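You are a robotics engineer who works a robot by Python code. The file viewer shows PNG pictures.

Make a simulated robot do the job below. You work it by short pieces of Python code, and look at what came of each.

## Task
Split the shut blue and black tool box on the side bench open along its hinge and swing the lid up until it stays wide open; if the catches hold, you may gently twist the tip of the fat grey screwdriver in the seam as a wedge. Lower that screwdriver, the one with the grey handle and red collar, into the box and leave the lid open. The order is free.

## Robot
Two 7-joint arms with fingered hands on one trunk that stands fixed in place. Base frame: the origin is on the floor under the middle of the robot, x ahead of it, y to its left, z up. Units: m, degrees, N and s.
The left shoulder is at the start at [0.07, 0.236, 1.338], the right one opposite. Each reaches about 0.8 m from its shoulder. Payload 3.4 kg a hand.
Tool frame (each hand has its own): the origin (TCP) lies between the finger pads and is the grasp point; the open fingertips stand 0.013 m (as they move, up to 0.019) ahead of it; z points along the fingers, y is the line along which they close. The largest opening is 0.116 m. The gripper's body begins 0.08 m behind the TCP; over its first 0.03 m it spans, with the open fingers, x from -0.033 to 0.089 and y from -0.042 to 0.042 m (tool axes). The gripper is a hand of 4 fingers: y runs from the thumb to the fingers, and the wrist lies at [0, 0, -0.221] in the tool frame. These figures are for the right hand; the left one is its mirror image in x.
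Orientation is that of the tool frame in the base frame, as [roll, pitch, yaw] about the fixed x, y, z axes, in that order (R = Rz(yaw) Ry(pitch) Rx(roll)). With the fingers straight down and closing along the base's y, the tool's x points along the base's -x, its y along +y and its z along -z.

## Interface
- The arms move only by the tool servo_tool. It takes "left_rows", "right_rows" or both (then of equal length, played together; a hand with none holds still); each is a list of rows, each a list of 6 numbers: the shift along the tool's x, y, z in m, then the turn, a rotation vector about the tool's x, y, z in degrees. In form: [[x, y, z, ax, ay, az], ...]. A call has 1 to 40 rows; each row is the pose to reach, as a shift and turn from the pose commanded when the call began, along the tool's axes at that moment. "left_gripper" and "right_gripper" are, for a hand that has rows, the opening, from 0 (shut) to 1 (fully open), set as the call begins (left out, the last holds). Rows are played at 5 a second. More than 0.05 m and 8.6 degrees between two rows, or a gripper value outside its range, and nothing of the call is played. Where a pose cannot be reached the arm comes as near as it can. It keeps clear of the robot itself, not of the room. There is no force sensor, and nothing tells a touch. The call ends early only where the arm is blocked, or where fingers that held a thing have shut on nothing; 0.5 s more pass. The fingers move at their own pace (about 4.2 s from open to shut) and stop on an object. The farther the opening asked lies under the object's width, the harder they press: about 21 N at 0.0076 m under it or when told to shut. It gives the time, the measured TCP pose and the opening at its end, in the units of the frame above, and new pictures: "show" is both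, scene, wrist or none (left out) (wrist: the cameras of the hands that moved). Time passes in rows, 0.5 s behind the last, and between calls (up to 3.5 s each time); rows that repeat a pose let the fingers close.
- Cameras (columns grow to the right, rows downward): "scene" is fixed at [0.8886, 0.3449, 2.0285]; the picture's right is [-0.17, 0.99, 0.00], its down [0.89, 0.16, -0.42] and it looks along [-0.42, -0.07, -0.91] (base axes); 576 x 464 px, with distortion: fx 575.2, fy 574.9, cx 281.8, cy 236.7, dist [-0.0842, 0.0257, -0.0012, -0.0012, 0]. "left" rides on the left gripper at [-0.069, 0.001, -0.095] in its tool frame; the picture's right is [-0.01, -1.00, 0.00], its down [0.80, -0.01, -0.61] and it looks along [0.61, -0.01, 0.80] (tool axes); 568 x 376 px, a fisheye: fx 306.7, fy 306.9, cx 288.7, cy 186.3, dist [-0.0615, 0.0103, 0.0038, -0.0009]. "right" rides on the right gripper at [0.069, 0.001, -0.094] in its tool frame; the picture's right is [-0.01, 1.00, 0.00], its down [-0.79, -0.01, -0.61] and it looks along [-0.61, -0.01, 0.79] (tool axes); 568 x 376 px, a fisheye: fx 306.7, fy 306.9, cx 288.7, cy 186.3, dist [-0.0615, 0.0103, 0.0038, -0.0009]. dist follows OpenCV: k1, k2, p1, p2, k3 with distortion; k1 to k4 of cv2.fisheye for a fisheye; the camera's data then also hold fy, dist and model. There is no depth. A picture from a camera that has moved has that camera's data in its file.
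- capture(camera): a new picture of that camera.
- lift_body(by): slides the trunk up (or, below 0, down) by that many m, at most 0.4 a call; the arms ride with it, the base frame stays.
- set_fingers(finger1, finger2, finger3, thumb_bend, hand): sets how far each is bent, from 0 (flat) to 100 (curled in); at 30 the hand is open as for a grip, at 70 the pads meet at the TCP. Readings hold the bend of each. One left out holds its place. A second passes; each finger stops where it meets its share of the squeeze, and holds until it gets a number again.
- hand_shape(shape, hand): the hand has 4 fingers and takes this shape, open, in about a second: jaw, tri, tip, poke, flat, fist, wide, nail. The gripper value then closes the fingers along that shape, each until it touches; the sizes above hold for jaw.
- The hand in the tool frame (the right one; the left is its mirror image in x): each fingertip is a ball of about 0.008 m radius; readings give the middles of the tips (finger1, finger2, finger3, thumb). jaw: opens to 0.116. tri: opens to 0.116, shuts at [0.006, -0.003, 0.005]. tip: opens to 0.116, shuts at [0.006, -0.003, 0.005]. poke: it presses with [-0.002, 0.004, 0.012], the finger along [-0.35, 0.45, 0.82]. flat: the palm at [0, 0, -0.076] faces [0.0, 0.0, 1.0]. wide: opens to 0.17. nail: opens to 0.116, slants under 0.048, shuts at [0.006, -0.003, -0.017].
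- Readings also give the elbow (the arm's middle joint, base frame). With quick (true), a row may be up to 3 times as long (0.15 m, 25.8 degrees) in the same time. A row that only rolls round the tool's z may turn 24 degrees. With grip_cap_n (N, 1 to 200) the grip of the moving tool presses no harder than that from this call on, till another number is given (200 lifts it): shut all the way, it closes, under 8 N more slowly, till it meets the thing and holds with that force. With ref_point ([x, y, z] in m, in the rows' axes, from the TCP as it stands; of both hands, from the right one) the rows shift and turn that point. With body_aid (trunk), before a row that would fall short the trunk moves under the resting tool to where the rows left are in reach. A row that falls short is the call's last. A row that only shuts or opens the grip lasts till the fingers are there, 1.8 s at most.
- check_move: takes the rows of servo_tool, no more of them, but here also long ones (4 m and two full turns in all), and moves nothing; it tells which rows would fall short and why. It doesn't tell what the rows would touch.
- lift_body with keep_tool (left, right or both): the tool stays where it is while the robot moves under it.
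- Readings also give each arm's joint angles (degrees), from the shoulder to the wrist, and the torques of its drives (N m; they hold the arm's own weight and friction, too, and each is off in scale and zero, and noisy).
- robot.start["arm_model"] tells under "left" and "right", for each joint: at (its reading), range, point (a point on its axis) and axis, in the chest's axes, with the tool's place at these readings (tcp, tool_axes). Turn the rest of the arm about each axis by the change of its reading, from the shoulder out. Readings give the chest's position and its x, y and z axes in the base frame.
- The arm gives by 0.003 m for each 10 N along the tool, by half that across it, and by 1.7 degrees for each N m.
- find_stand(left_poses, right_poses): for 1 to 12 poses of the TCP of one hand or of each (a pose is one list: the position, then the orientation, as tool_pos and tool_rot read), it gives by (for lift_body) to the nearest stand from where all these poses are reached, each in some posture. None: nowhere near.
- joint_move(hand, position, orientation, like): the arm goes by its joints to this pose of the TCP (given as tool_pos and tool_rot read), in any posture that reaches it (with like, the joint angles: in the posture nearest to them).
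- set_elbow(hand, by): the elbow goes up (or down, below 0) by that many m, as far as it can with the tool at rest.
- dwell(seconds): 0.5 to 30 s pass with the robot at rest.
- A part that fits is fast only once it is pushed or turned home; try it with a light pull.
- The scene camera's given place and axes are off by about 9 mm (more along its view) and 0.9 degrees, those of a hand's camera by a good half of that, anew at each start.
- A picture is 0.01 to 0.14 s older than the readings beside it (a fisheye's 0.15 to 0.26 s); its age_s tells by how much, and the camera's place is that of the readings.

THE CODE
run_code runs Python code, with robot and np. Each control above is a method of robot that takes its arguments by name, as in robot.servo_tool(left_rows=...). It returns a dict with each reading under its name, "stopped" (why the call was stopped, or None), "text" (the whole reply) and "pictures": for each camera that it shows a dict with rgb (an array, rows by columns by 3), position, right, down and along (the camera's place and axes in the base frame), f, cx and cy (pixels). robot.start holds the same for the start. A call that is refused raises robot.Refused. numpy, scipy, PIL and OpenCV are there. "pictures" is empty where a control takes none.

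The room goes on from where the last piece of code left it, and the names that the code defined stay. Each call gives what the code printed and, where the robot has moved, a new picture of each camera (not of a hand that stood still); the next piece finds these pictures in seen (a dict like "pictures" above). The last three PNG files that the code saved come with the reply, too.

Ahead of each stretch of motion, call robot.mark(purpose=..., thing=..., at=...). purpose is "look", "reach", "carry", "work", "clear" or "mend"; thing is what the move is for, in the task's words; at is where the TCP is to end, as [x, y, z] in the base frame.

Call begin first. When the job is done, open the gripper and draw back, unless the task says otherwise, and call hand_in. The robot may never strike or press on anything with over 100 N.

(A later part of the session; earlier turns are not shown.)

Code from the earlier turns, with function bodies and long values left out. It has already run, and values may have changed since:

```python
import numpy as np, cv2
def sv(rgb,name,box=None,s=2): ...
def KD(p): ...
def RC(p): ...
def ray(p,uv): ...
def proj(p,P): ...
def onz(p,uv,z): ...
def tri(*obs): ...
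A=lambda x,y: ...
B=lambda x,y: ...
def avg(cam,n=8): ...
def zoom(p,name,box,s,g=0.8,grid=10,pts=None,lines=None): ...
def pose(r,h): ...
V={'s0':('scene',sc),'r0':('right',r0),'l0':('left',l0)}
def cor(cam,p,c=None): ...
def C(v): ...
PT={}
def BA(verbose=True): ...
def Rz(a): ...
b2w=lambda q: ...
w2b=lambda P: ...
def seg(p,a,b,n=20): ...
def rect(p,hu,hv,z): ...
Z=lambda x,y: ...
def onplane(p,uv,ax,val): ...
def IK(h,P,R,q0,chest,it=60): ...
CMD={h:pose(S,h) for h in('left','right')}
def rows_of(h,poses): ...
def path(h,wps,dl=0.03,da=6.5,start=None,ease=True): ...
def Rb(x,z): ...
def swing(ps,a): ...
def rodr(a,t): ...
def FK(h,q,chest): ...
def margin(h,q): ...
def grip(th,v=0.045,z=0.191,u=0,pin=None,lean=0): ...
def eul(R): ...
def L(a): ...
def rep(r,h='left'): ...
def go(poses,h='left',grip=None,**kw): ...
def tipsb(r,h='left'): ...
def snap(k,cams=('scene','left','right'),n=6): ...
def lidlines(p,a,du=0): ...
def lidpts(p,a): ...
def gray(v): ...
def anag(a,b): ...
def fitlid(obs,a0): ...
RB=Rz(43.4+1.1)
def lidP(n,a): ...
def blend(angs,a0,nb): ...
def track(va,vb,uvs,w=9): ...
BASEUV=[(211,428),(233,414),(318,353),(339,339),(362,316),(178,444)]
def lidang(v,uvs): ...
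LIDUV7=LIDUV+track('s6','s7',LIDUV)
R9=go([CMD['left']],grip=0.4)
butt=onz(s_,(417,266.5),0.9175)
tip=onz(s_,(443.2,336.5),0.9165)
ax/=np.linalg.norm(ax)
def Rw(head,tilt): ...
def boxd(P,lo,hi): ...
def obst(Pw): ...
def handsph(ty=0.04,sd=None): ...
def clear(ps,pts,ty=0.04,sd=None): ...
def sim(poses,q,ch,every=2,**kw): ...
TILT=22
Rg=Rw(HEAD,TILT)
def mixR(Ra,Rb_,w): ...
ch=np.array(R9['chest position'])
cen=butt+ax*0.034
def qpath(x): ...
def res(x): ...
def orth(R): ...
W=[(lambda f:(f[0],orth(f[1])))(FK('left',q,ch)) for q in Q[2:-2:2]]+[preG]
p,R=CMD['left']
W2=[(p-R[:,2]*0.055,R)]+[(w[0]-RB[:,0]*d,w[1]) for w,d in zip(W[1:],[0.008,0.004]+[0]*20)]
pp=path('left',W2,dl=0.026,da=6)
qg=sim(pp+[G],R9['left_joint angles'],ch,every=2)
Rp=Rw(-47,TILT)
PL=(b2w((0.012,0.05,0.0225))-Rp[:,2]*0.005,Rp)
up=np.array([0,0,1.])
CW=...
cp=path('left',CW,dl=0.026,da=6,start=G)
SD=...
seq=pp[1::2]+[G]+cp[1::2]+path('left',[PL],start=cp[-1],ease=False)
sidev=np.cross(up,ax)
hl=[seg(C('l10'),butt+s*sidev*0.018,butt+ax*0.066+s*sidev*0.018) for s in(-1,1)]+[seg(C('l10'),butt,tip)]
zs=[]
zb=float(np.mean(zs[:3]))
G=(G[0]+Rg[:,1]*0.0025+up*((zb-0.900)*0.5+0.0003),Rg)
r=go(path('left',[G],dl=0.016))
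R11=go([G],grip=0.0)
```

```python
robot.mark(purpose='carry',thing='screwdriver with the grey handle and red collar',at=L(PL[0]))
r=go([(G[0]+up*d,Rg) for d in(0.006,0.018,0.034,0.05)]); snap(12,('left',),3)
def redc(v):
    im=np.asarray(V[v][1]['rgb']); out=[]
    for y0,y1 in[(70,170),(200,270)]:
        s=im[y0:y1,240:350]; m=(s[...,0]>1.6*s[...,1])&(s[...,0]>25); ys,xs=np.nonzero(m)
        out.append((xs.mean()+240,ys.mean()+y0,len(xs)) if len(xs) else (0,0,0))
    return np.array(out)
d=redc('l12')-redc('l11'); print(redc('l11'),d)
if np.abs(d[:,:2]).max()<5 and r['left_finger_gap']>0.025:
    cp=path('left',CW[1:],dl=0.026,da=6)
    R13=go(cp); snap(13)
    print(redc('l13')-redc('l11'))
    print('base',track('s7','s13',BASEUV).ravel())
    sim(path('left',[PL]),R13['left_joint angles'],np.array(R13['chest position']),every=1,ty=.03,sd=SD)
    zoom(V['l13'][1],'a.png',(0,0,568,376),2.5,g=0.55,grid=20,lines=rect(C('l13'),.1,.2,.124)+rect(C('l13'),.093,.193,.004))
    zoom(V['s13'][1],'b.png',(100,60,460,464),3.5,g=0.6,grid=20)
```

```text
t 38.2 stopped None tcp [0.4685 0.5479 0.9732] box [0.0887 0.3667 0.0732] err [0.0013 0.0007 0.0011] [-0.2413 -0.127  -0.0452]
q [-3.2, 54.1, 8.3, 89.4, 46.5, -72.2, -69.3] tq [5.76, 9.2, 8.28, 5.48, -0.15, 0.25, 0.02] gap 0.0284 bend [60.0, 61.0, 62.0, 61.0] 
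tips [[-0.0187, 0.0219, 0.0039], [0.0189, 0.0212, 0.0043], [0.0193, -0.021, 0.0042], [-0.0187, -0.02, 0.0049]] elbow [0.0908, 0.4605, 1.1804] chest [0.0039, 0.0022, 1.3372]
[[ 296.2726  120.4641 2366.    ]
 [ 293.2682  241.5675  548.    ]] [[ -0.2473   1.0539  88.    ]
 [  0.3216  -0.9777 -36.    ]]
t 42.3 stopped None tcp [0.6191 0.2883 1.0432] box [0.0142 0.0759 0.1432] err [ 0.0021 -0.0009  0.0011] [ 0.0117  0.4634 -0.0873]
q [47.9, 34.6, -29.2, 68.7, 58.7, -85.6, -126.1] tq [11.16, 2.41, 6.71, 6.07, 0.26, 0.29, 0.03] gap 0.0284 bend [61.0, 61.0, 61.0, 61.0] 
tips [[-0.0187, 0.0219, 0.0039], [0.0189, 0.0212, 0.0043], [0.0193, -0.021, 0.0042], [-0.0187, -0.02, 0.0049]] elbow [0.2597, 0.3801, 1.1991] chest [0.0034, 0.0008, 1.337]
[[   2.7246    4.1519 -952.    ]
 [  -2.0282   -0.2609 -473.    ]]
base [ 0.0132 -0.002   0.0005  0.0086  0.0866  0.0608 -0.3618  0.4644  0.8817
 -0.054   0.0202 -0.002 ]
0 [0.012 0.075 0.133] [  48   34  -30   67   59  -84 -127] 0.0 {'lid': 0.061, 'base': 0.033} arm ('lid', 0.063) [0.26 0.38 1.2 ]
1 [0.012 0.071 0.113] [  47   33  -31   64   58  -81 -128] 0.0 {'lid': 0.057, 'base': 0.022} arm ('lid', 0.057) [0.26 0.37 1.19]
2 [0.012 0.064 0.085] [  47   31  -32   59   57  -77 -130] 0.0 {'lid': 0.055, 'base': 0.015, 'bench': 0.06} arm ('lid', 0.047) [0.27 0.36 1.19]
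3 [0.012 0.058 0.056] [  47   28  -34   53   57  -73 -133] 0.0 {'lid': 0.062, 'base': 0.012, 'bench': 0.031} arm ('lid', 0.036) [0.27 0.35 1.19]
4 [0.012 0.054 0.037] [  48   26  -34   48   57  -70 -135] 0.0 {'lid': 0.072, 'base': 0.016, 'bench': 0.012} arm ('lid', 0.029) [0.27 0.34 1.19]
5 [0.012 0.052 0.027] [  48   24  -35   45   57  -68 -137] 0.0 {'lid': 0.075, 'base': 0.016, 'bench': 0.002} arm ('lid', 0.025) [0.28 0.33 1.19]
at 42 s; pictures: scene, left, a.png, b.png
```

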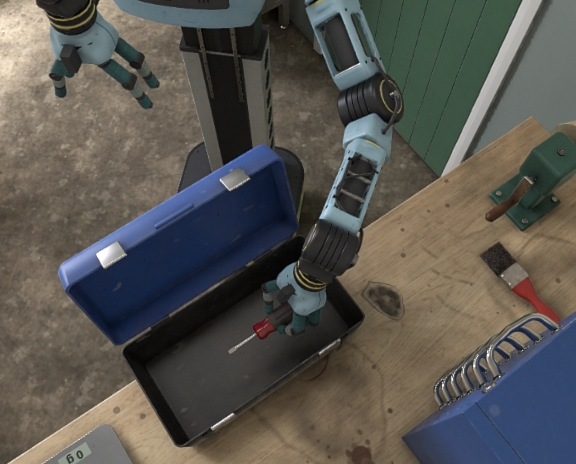

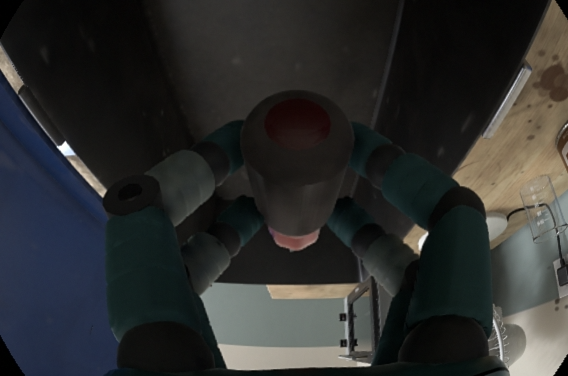

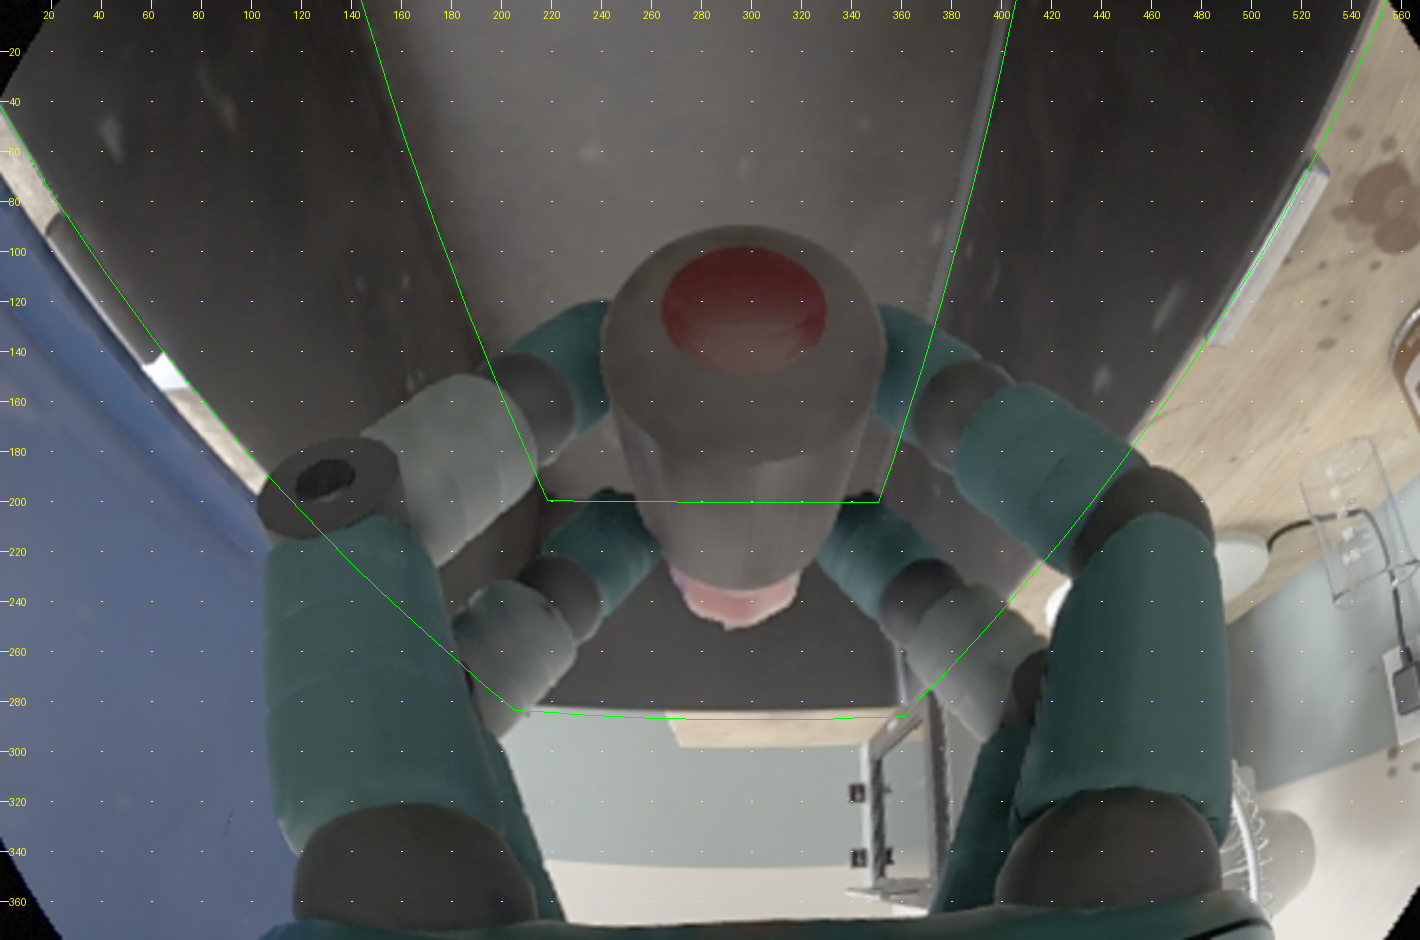

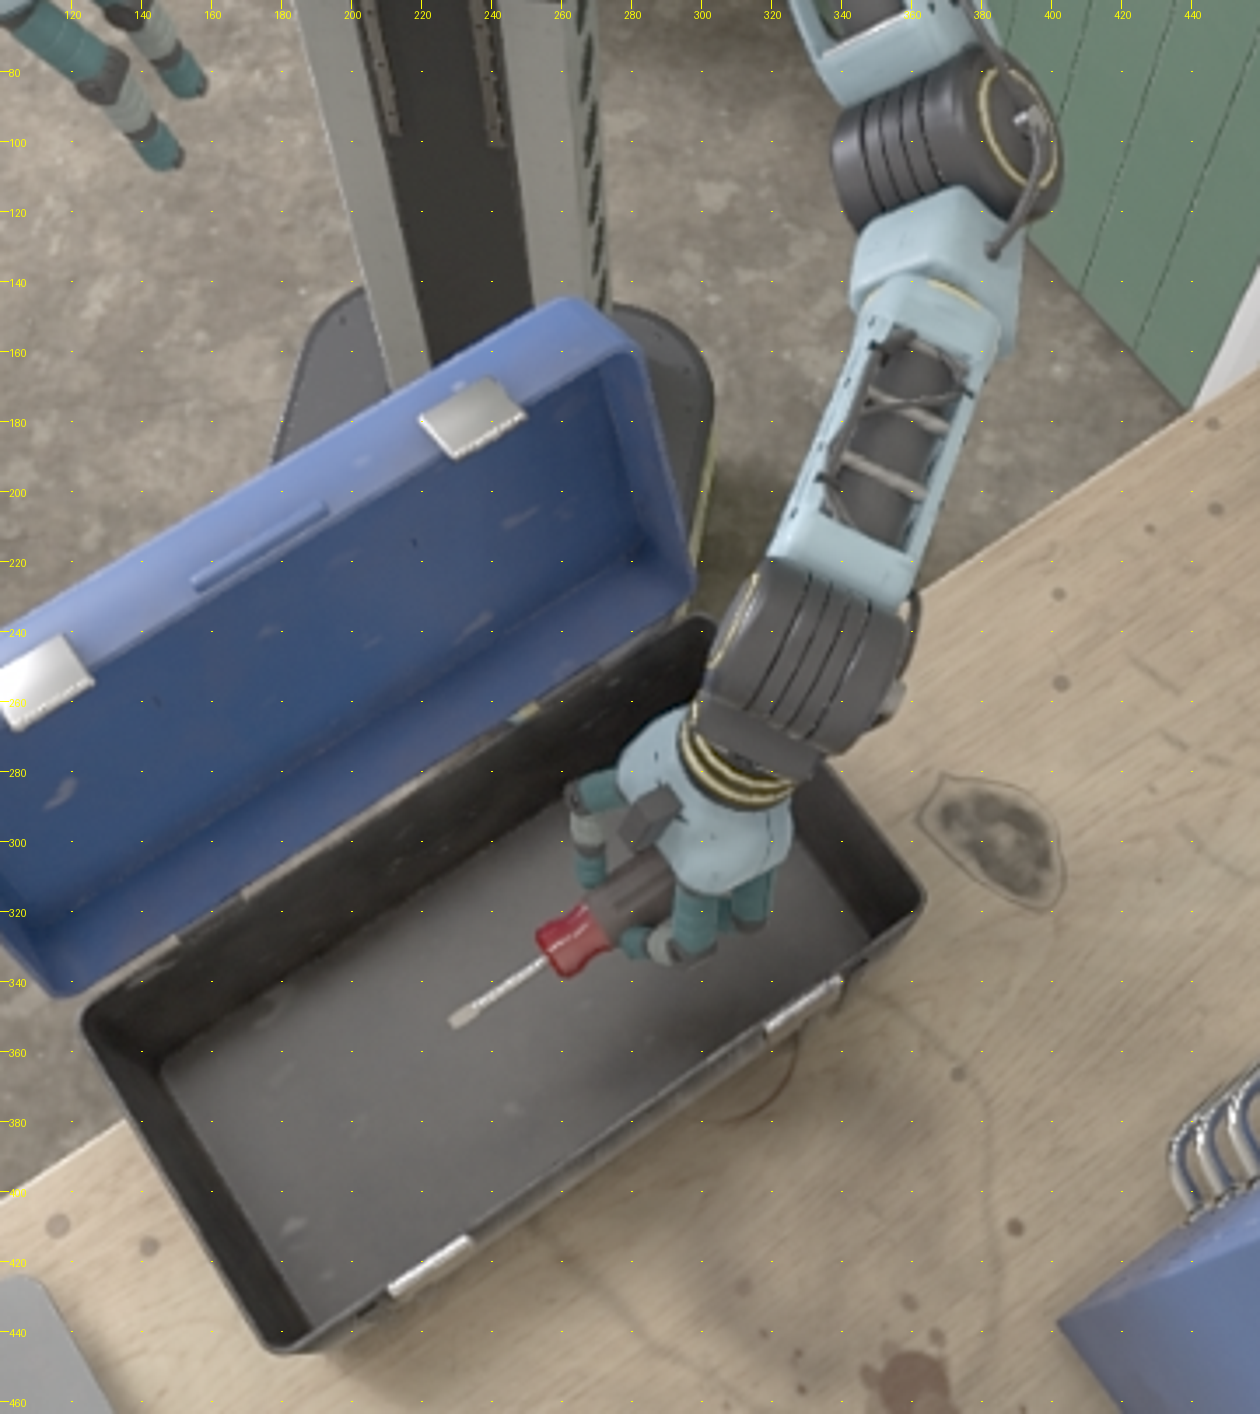

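```python
zf=[]
for a,b in[((256,324.5),(235.5,60.5)),((267,346.5),(297,65)),((285,356),(345,49))]:
    X,e=tri((C('s6'),a),(C('l13'),b)); print(w2b(X),e); zf.append(w2b(X)[2])
X,e=tri((C('s0'),(328.4,456.6)),(C('l13'),(528,105.5))); print('bench ref',w2b(X),e)
zfl=float(np.clip(np.mean(zf),0.003,0.010)); print(zfl)
Rp=Rw(-47,23.3); PL=(b2w((0.015,0.051,w2b(G[0])[2]+zfl)),Rp)
dp=path('left',[(b2w((0.015,0.053,0.075)),Rp),PL],dl=0.016)
sim(dp,R13['left_joint angles'],np.array(R13['chest position']),every=2,ty=.032,sd=SD)
c=robot.check_move(left_rows=rows_of('left',dp))['text']; print(c); assert c.startswith('every row')
robot.mark(purpose='carry',thing='screwdriver with the grey handle and red collar',at=L(PL[0]))
R14=go(dp); print(tipsb(R14)); snap(14)
print('base',track('s7','s14',BASEUV).ravel(),'lid',track('s10','s14',[(95.5,253.5),(117,241),(219.5,179)]).ravel())
zoom(V['l14'][1],'a.png',(0,0,568,376),2.5,g=0.55,grid=20,lines=rect(C('l14'),.093,.193,zfl))
zoom(V['s14'][1],'b.png',(100,60,460,464),3.5,g=0.6,grid=20)
```

```text
[-0.032   0.0396  0.0045] [0.0001, 0.0001]
[0.0169 0.0329 0.0038] [0.0004, 0.0004]
[0.0532 0.0513 0.0055] [0.0002, 0.0002]
bench ref [0.2574 0.016  0.0085] [0.0062, 0.0062]
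0.004623220766691786
0 [0.012 0.074 0.138] [  48   34  -30   67   59  -84 -127] 0.0 {'lid': 0.062, 'base': 0.033} arm ('lid', 0.064) [0.26 0.38 1.2 ]
2 [0.014 0.063 0.115] [  48   32  -32   62   58  -80 -129] 0.0 {'lid': 0.058, 'base': 0.02} arm ('lid', 0.054) [0.27 0.37 1.2 ]
4 [0.015 0.054 0.086] [  48   29  -33   57   58  -76 -131] 0.0 {'lid': 0.057, 'base': 0.012, 'bench': 0.061} arm ('lid', 0.045) [0.27 0.36 1.19]
6 [0.015 0.052 0.057] [  48   27  -34   51   58  -71 -134] 0.0 {'lid': 0.064, 'base': 0.012, 'bench': 0.032} arm ('lid', 0.036) [0.27 0.35 1.19]
8 [0.015 0.051 0.032] [  48   25  -35   45   59  -68 -137] 0.0 {'lid': 0.076, 'base': 0.012, 'bench': 0.007} arm ('lid', 0.029) [0.28 0.34 1.19]
9 [0.015 0.051 0.027] [  49   25  -35   44   59  -67 -138] 0.0 {'lid': 0.078, 'base': 0.012, 'bench': 0.002} arm ('lid', 0.027) [0.28 0.34 1.19]
every row is in reach
left fingertips at the last pose, as now bent (base frame): [[0.61, 0.267, 0.916], [0.635, 0.243, 0.931], [0.665, 0.271, 0.931], [0.641, 0.296, 0.916]]
t 44.8 stopped None tcp [0.6363 0.2701 0.9263] box [0.0137 0.0509 0.0263] err [-0.0013 -0.0001 -0.0004] [-0.1946  0.1892 -0.3794]
q [46.7, 24.5, -31.9, 46.6, 56.2, -68.3, -137.6] tq [11.19, 2.2, 4.89, 6.22, 0.26, 0.32, 0.02] gap 0.0286 bend [61.0, 61.0, 61.0, 61.0] 
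tips [[-0.0187, 0.0219, 0.0039], [0.0189, 0.0212, 0.0043], [0.0193, -0.021, 0.0042], [-0.0182, -0.0199, 0.0042]] elbow [0.2699, 0.3374, 1.1815] chest [0.0034, 0.0005, 1.3371]
[[-0.0077  0.0672  0.0153]
 [-0.0081  0.0326  0.03  ]
 [ 0.0341  0.0309  0.0301]
 [ 0.0341  0.0653  0.0151]]
base [  0.0127  -0.0022  -0.0037   0.0097 -39.4326  21.6776  -0.2006   0.2345
   0.5944  -0.0057   0.0218  -0.0045] lid [0.0029 0.0006 0.0031 0.0023 0.0089 0.0116]
at 45 s; pictures: scene, left, a.png, b.png
```

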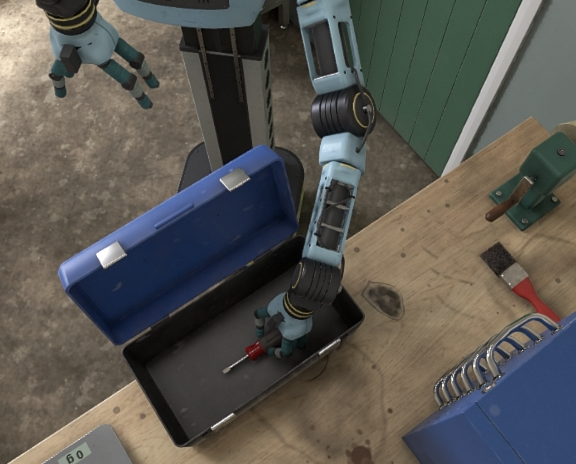

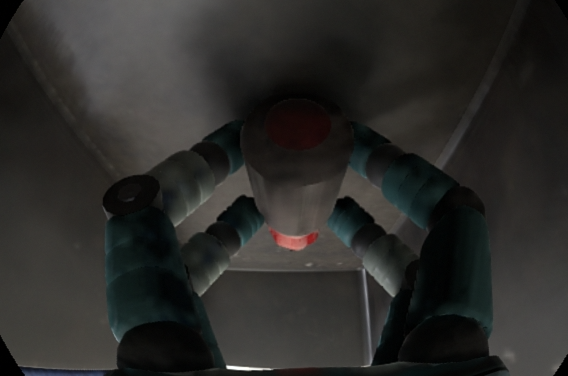

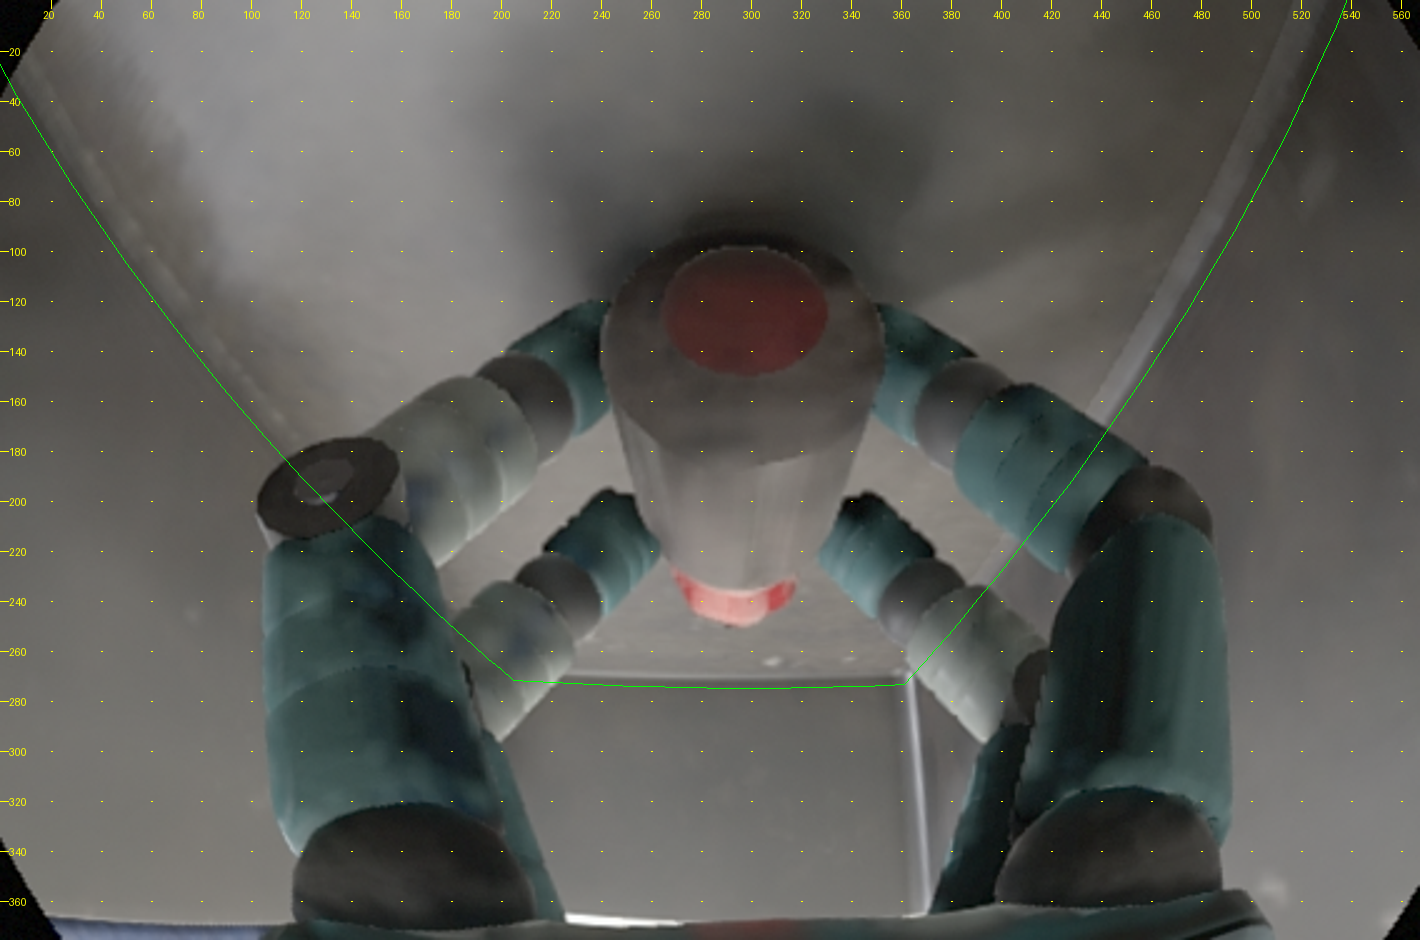

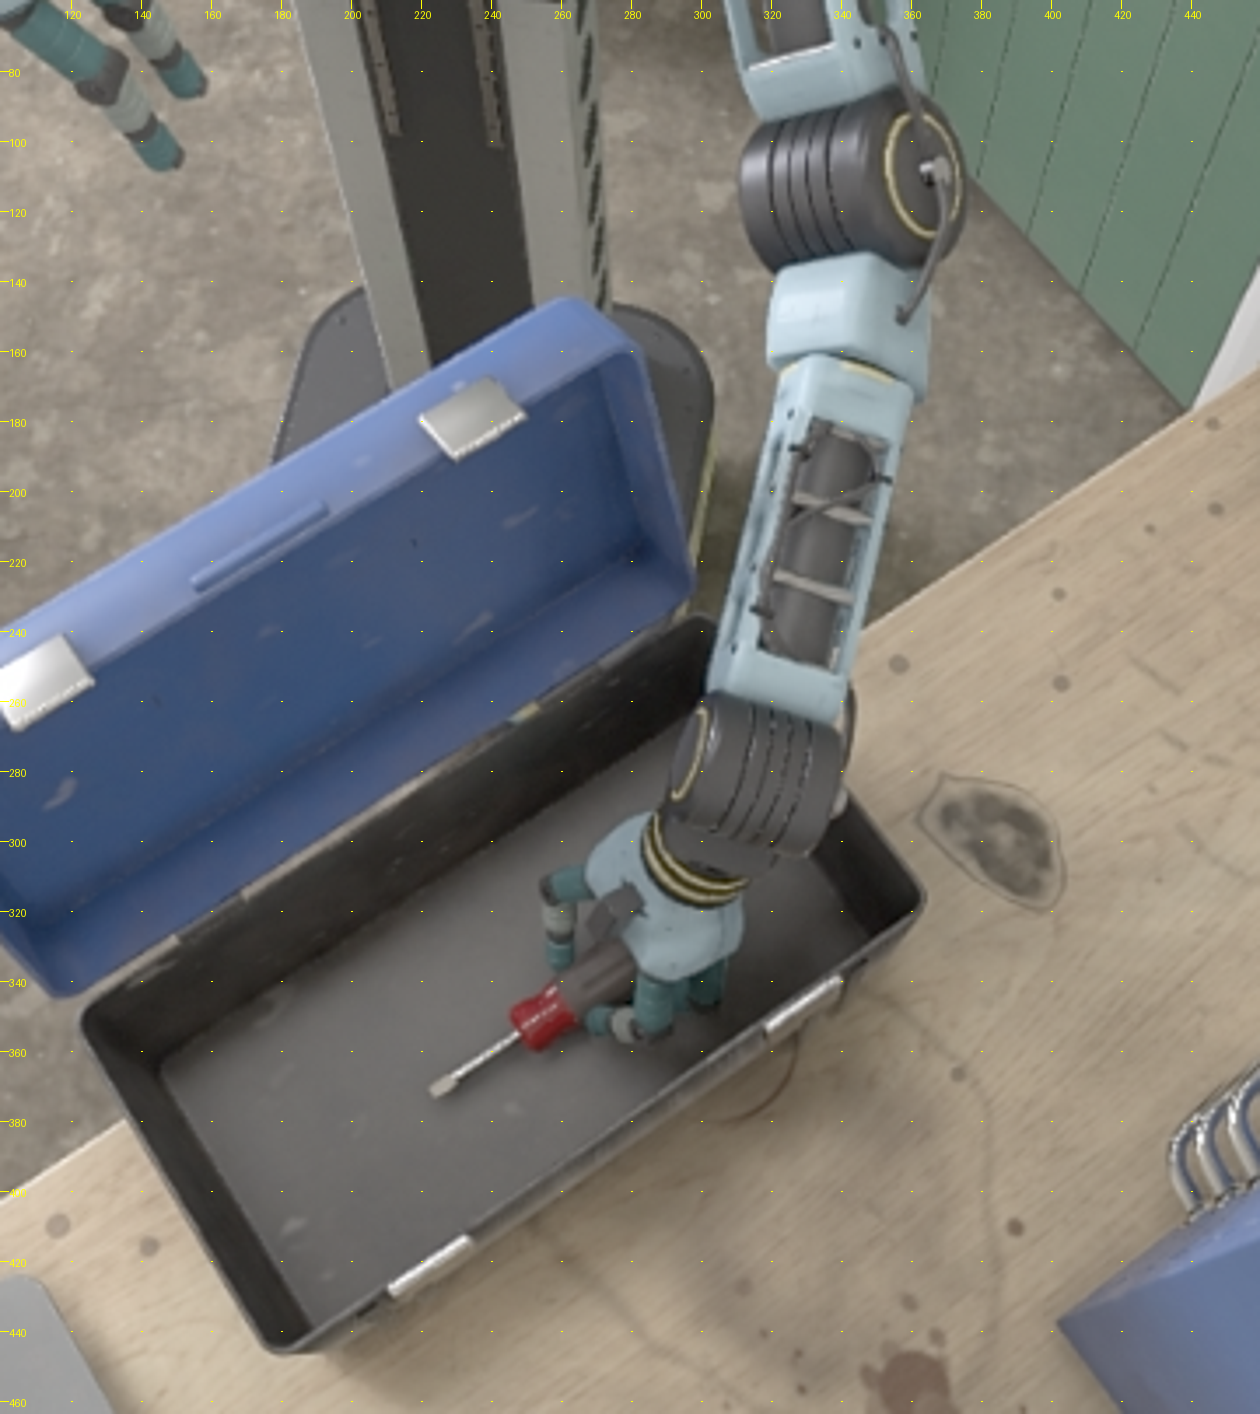

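```python
END=(b2w((0.03,0.31,0.26)),mixR(Rp,Rg,0.2))
op=path('left',[(b2w((0.014,0.053,0.08)),Rp),(b2w((0.015,0.085,0.175)),Rp),(b2w((0.025,0.18,0.235)),mixR(Rp,Rg,0.08)),END],dl=0.026)
sim(op,R14['left_joint angles'],np.array(R14['chest position']),every=2,ty=.035)
c=robot.check_move(left_rows=rows_of('left',op))['text']; print(c); assert c.startswith('every row')
robot.mark(purpose='clear',thing='screwdriver in the tool box',at=L(END[0]))
r=go([PL],grip=0.45); assert r['left_finger_gap']>0.045
R15=go(op); snap(15)
print('base',track('s7','s15',BASEUV).ravel(),'lid',lidang('s15',LIDUV7[:3]+track('s7','s15',LIDUV7[:3])))
print('others',track('s0','s15',[(106,424),(513,275),(498,193),(403,437),(75,455)]).ravel())
zoom(V['s15'][1],'a.png',(0,0,576,464),2.5,g=0.7,grid=0)
```

```text
0 [0.015 0.051 0.035] [  48   25  -32   46   56  -69 -137] 0.0 {'lid': 0.074, 'base': 0.01, 'bench': 0.014} arm ('lid', 0.028) [0.28 0.34 1.18]
2 [0.014 0.053 0.077] [  48   28  -32   55   57  -75 -132] 0.0 {'lid': 0.056, 'base': 0.011, 'bench': 0.055} arm ('lid', 0.04) [0.27 0.35 1.19]
4 [0.014 0.063 0.127] [  49   33  -31   64   59  -81 -128] 0.0 {'lid': 0.059, 'base': 0.025} arm ('lid', 0.058) [0.27 0.37 1.2 ]
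6 [0.015 0.083 0.172] [  49   37  -30   71   62  -87 -125] 0.0 {'lid': 0.072, 'base': 0.048} arm ('lid', 0.079) [0.26 0.39 1.21]
8 [0.018 0.117 0.205] [  48   44  -27   78   66  -91 -121] 0.0 {'base': 0.071} arm ('lid', 0.107) [0.24 0.41 1.22]
10 [0.024 0.164 0.229] [  44   52  -23   85   71  -93 -119] 0.0 {} arm ('grinder', 0.129) [0.21 0.44 1.23]
12 [0.027 0.21  0.244] [  38   60  -18   90   76  -92 -117] 0.0 {} arm ('grinder', 0.128) [0.18 0.47 1.24]
14 [0.029 0.259 0.255] [  28   70  -10   94   84  -89 -117] 0.0 {} arm ('grinder', 0.148) [0.14 0.49 1.27]
16 [0.03  0.301 0.26 ] [   4   81    8   96   93  -82 -118] 0.0 {} arm ('grinder', 0.182) [0.1  0.51 1.3 ]
17 [0.03 0.31 0.26] [  -2   79   15   97   91  -84 -118] 0.0 {} arm ('grinder', 0.178) [0.1  0.51 1.29]
every row is in reach
left fingertips at the last pose, as now bent (base frame): [[0.441, 0.456, 1.149], [0.471, 0.438, 1.164], [0.494, 0.474, 1.164], [0.464, 0.491, 1.149]]
t 45.9 stopped None tcp [0.6363 0.2704 0.9263] box [0.0139 0.0511 0.0263] err [-0.0011  0.0001 -0.0004] [-0.1946  0.1892 -0.3794]
q [46.8, 24.5, -31.9, 46.6, 56.2, -68.2, -137.6] tq [10.76, 2.36, 4.65, 6.43, 0.23, 0.2, 0.08] gap 0.0524 bend [52.0, 52.0, 52.0, 51.0] 
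tips [[-0.0189, 0.0329, 0.0035], [0.0186, 0.0338, 0.004], [0.0198, -0.0336, 0.004], [-0.0178, -0.0345, 0.0037]] elbow [0.2723, 0.3346, 1.1805] chest [0.0032, 0.0004, 1.337]
t 50.2 stopped None tcp [0.4657 0.4651 1.1608] box [0.0287 0.3096 0.2608] err [-0.0013 -0.0004  0.0008] [ 0.0856 -0.1175  0.0863]
q [9.2, 65.6, 15.9, 98.0, 78.9, -96.7, -118.1] tq [5.02, 9.12, 7.63, 3.2, 0.04, 0.25, 0.09] gap 0.0521 bend [52.0, 52.0, 52.0, 51.0] 
tips [[-0.0189, 0.0329, 0.0035], [0.0186, 0.0338, 0.004], [0.0198, -0.0336, 0.004], [-0.0178, -0.0345, 0.0037]] elbow [0.1158, 0.4908, 1.2382] chest [0.0039, 0.0018, 1.3384]
base [ 0.0206 -0.0024  0.0005  0.0081 -0.0257  0.0666 -0.1046  0.1461  0.0923
  0.0595  0.0182 -0.0045] lid [104.6 104.3 104.8]
others [ 0.0107  0.0596  0.0919 -0.0057 -0.1006 -0.0308  0.1125  0.0296 -0.0005
  0.0034]
at 50 s; pictures: scene, left, a.png
```

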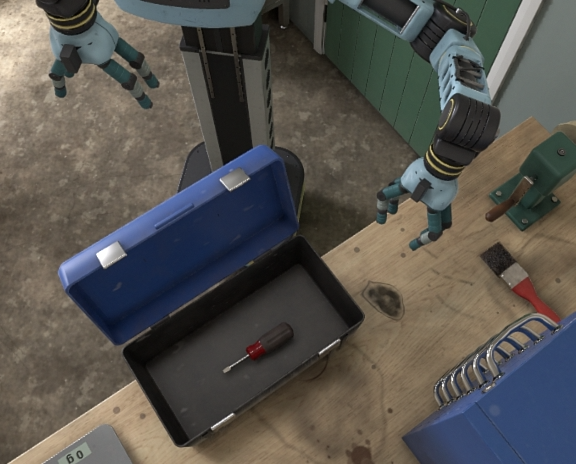

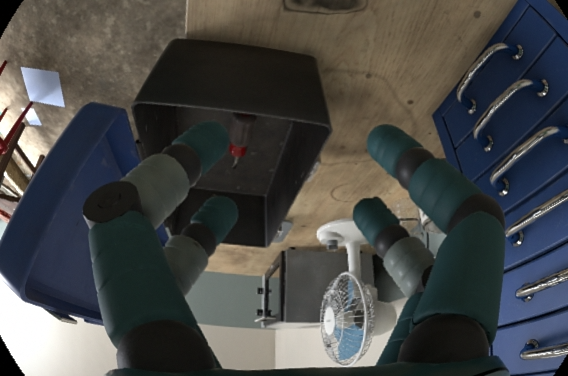

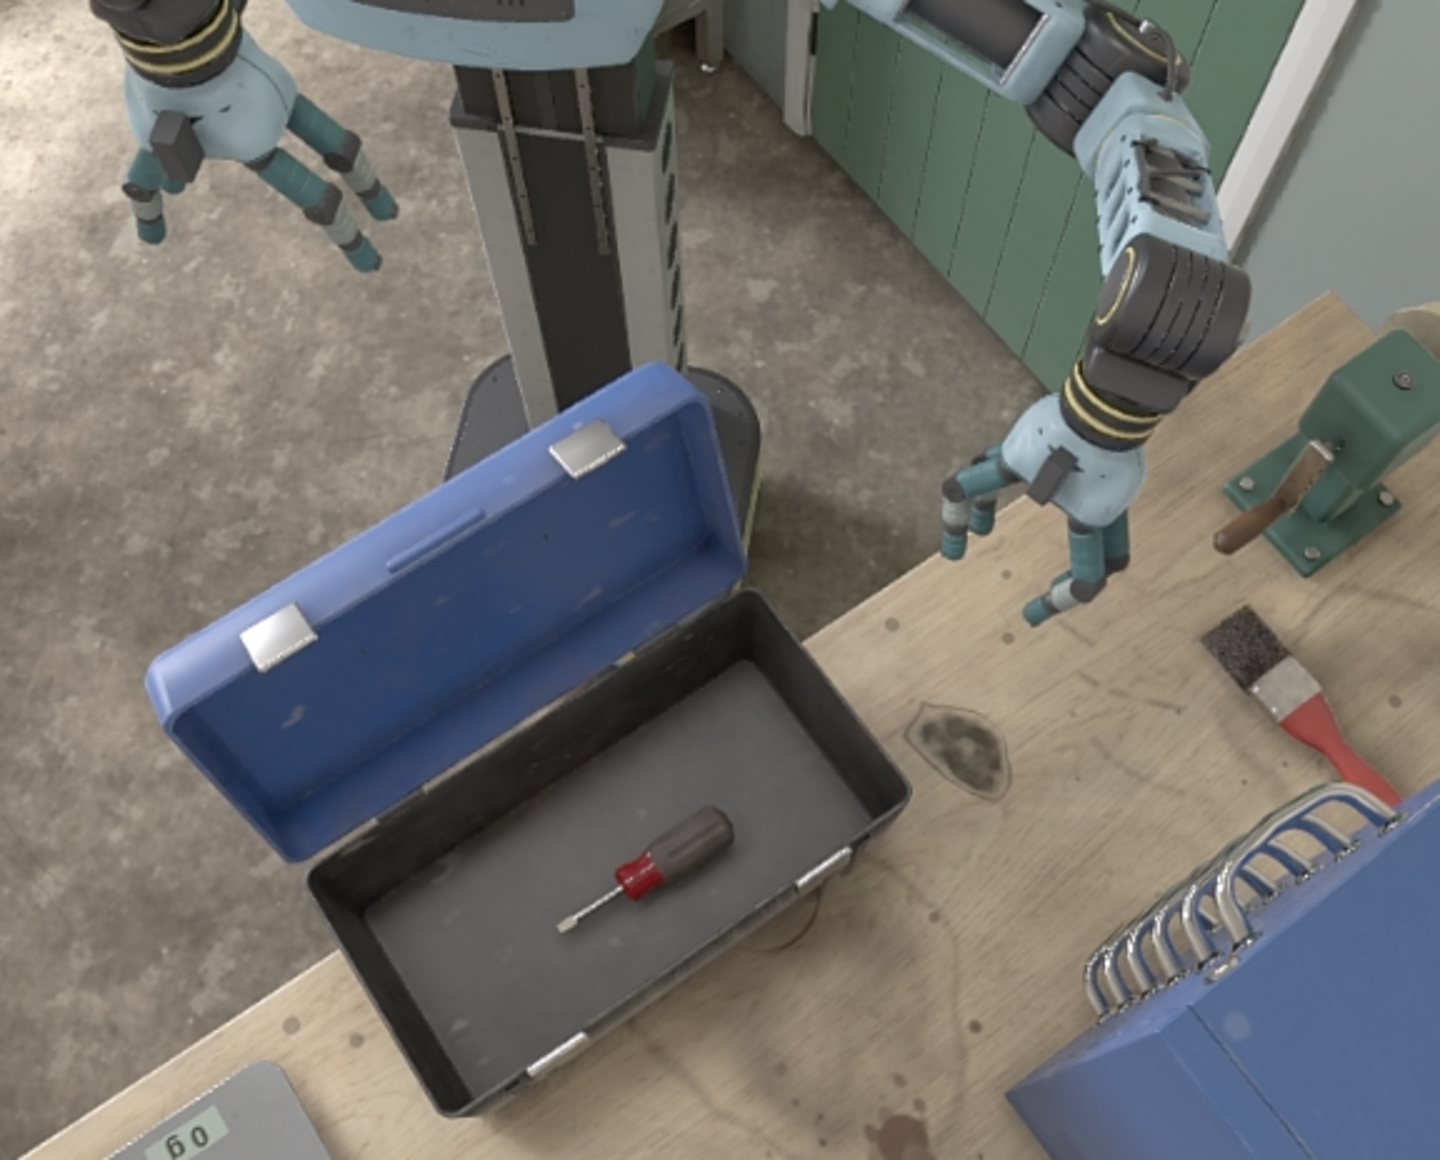

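Request:
hand_in()

```text
Handed in.
```

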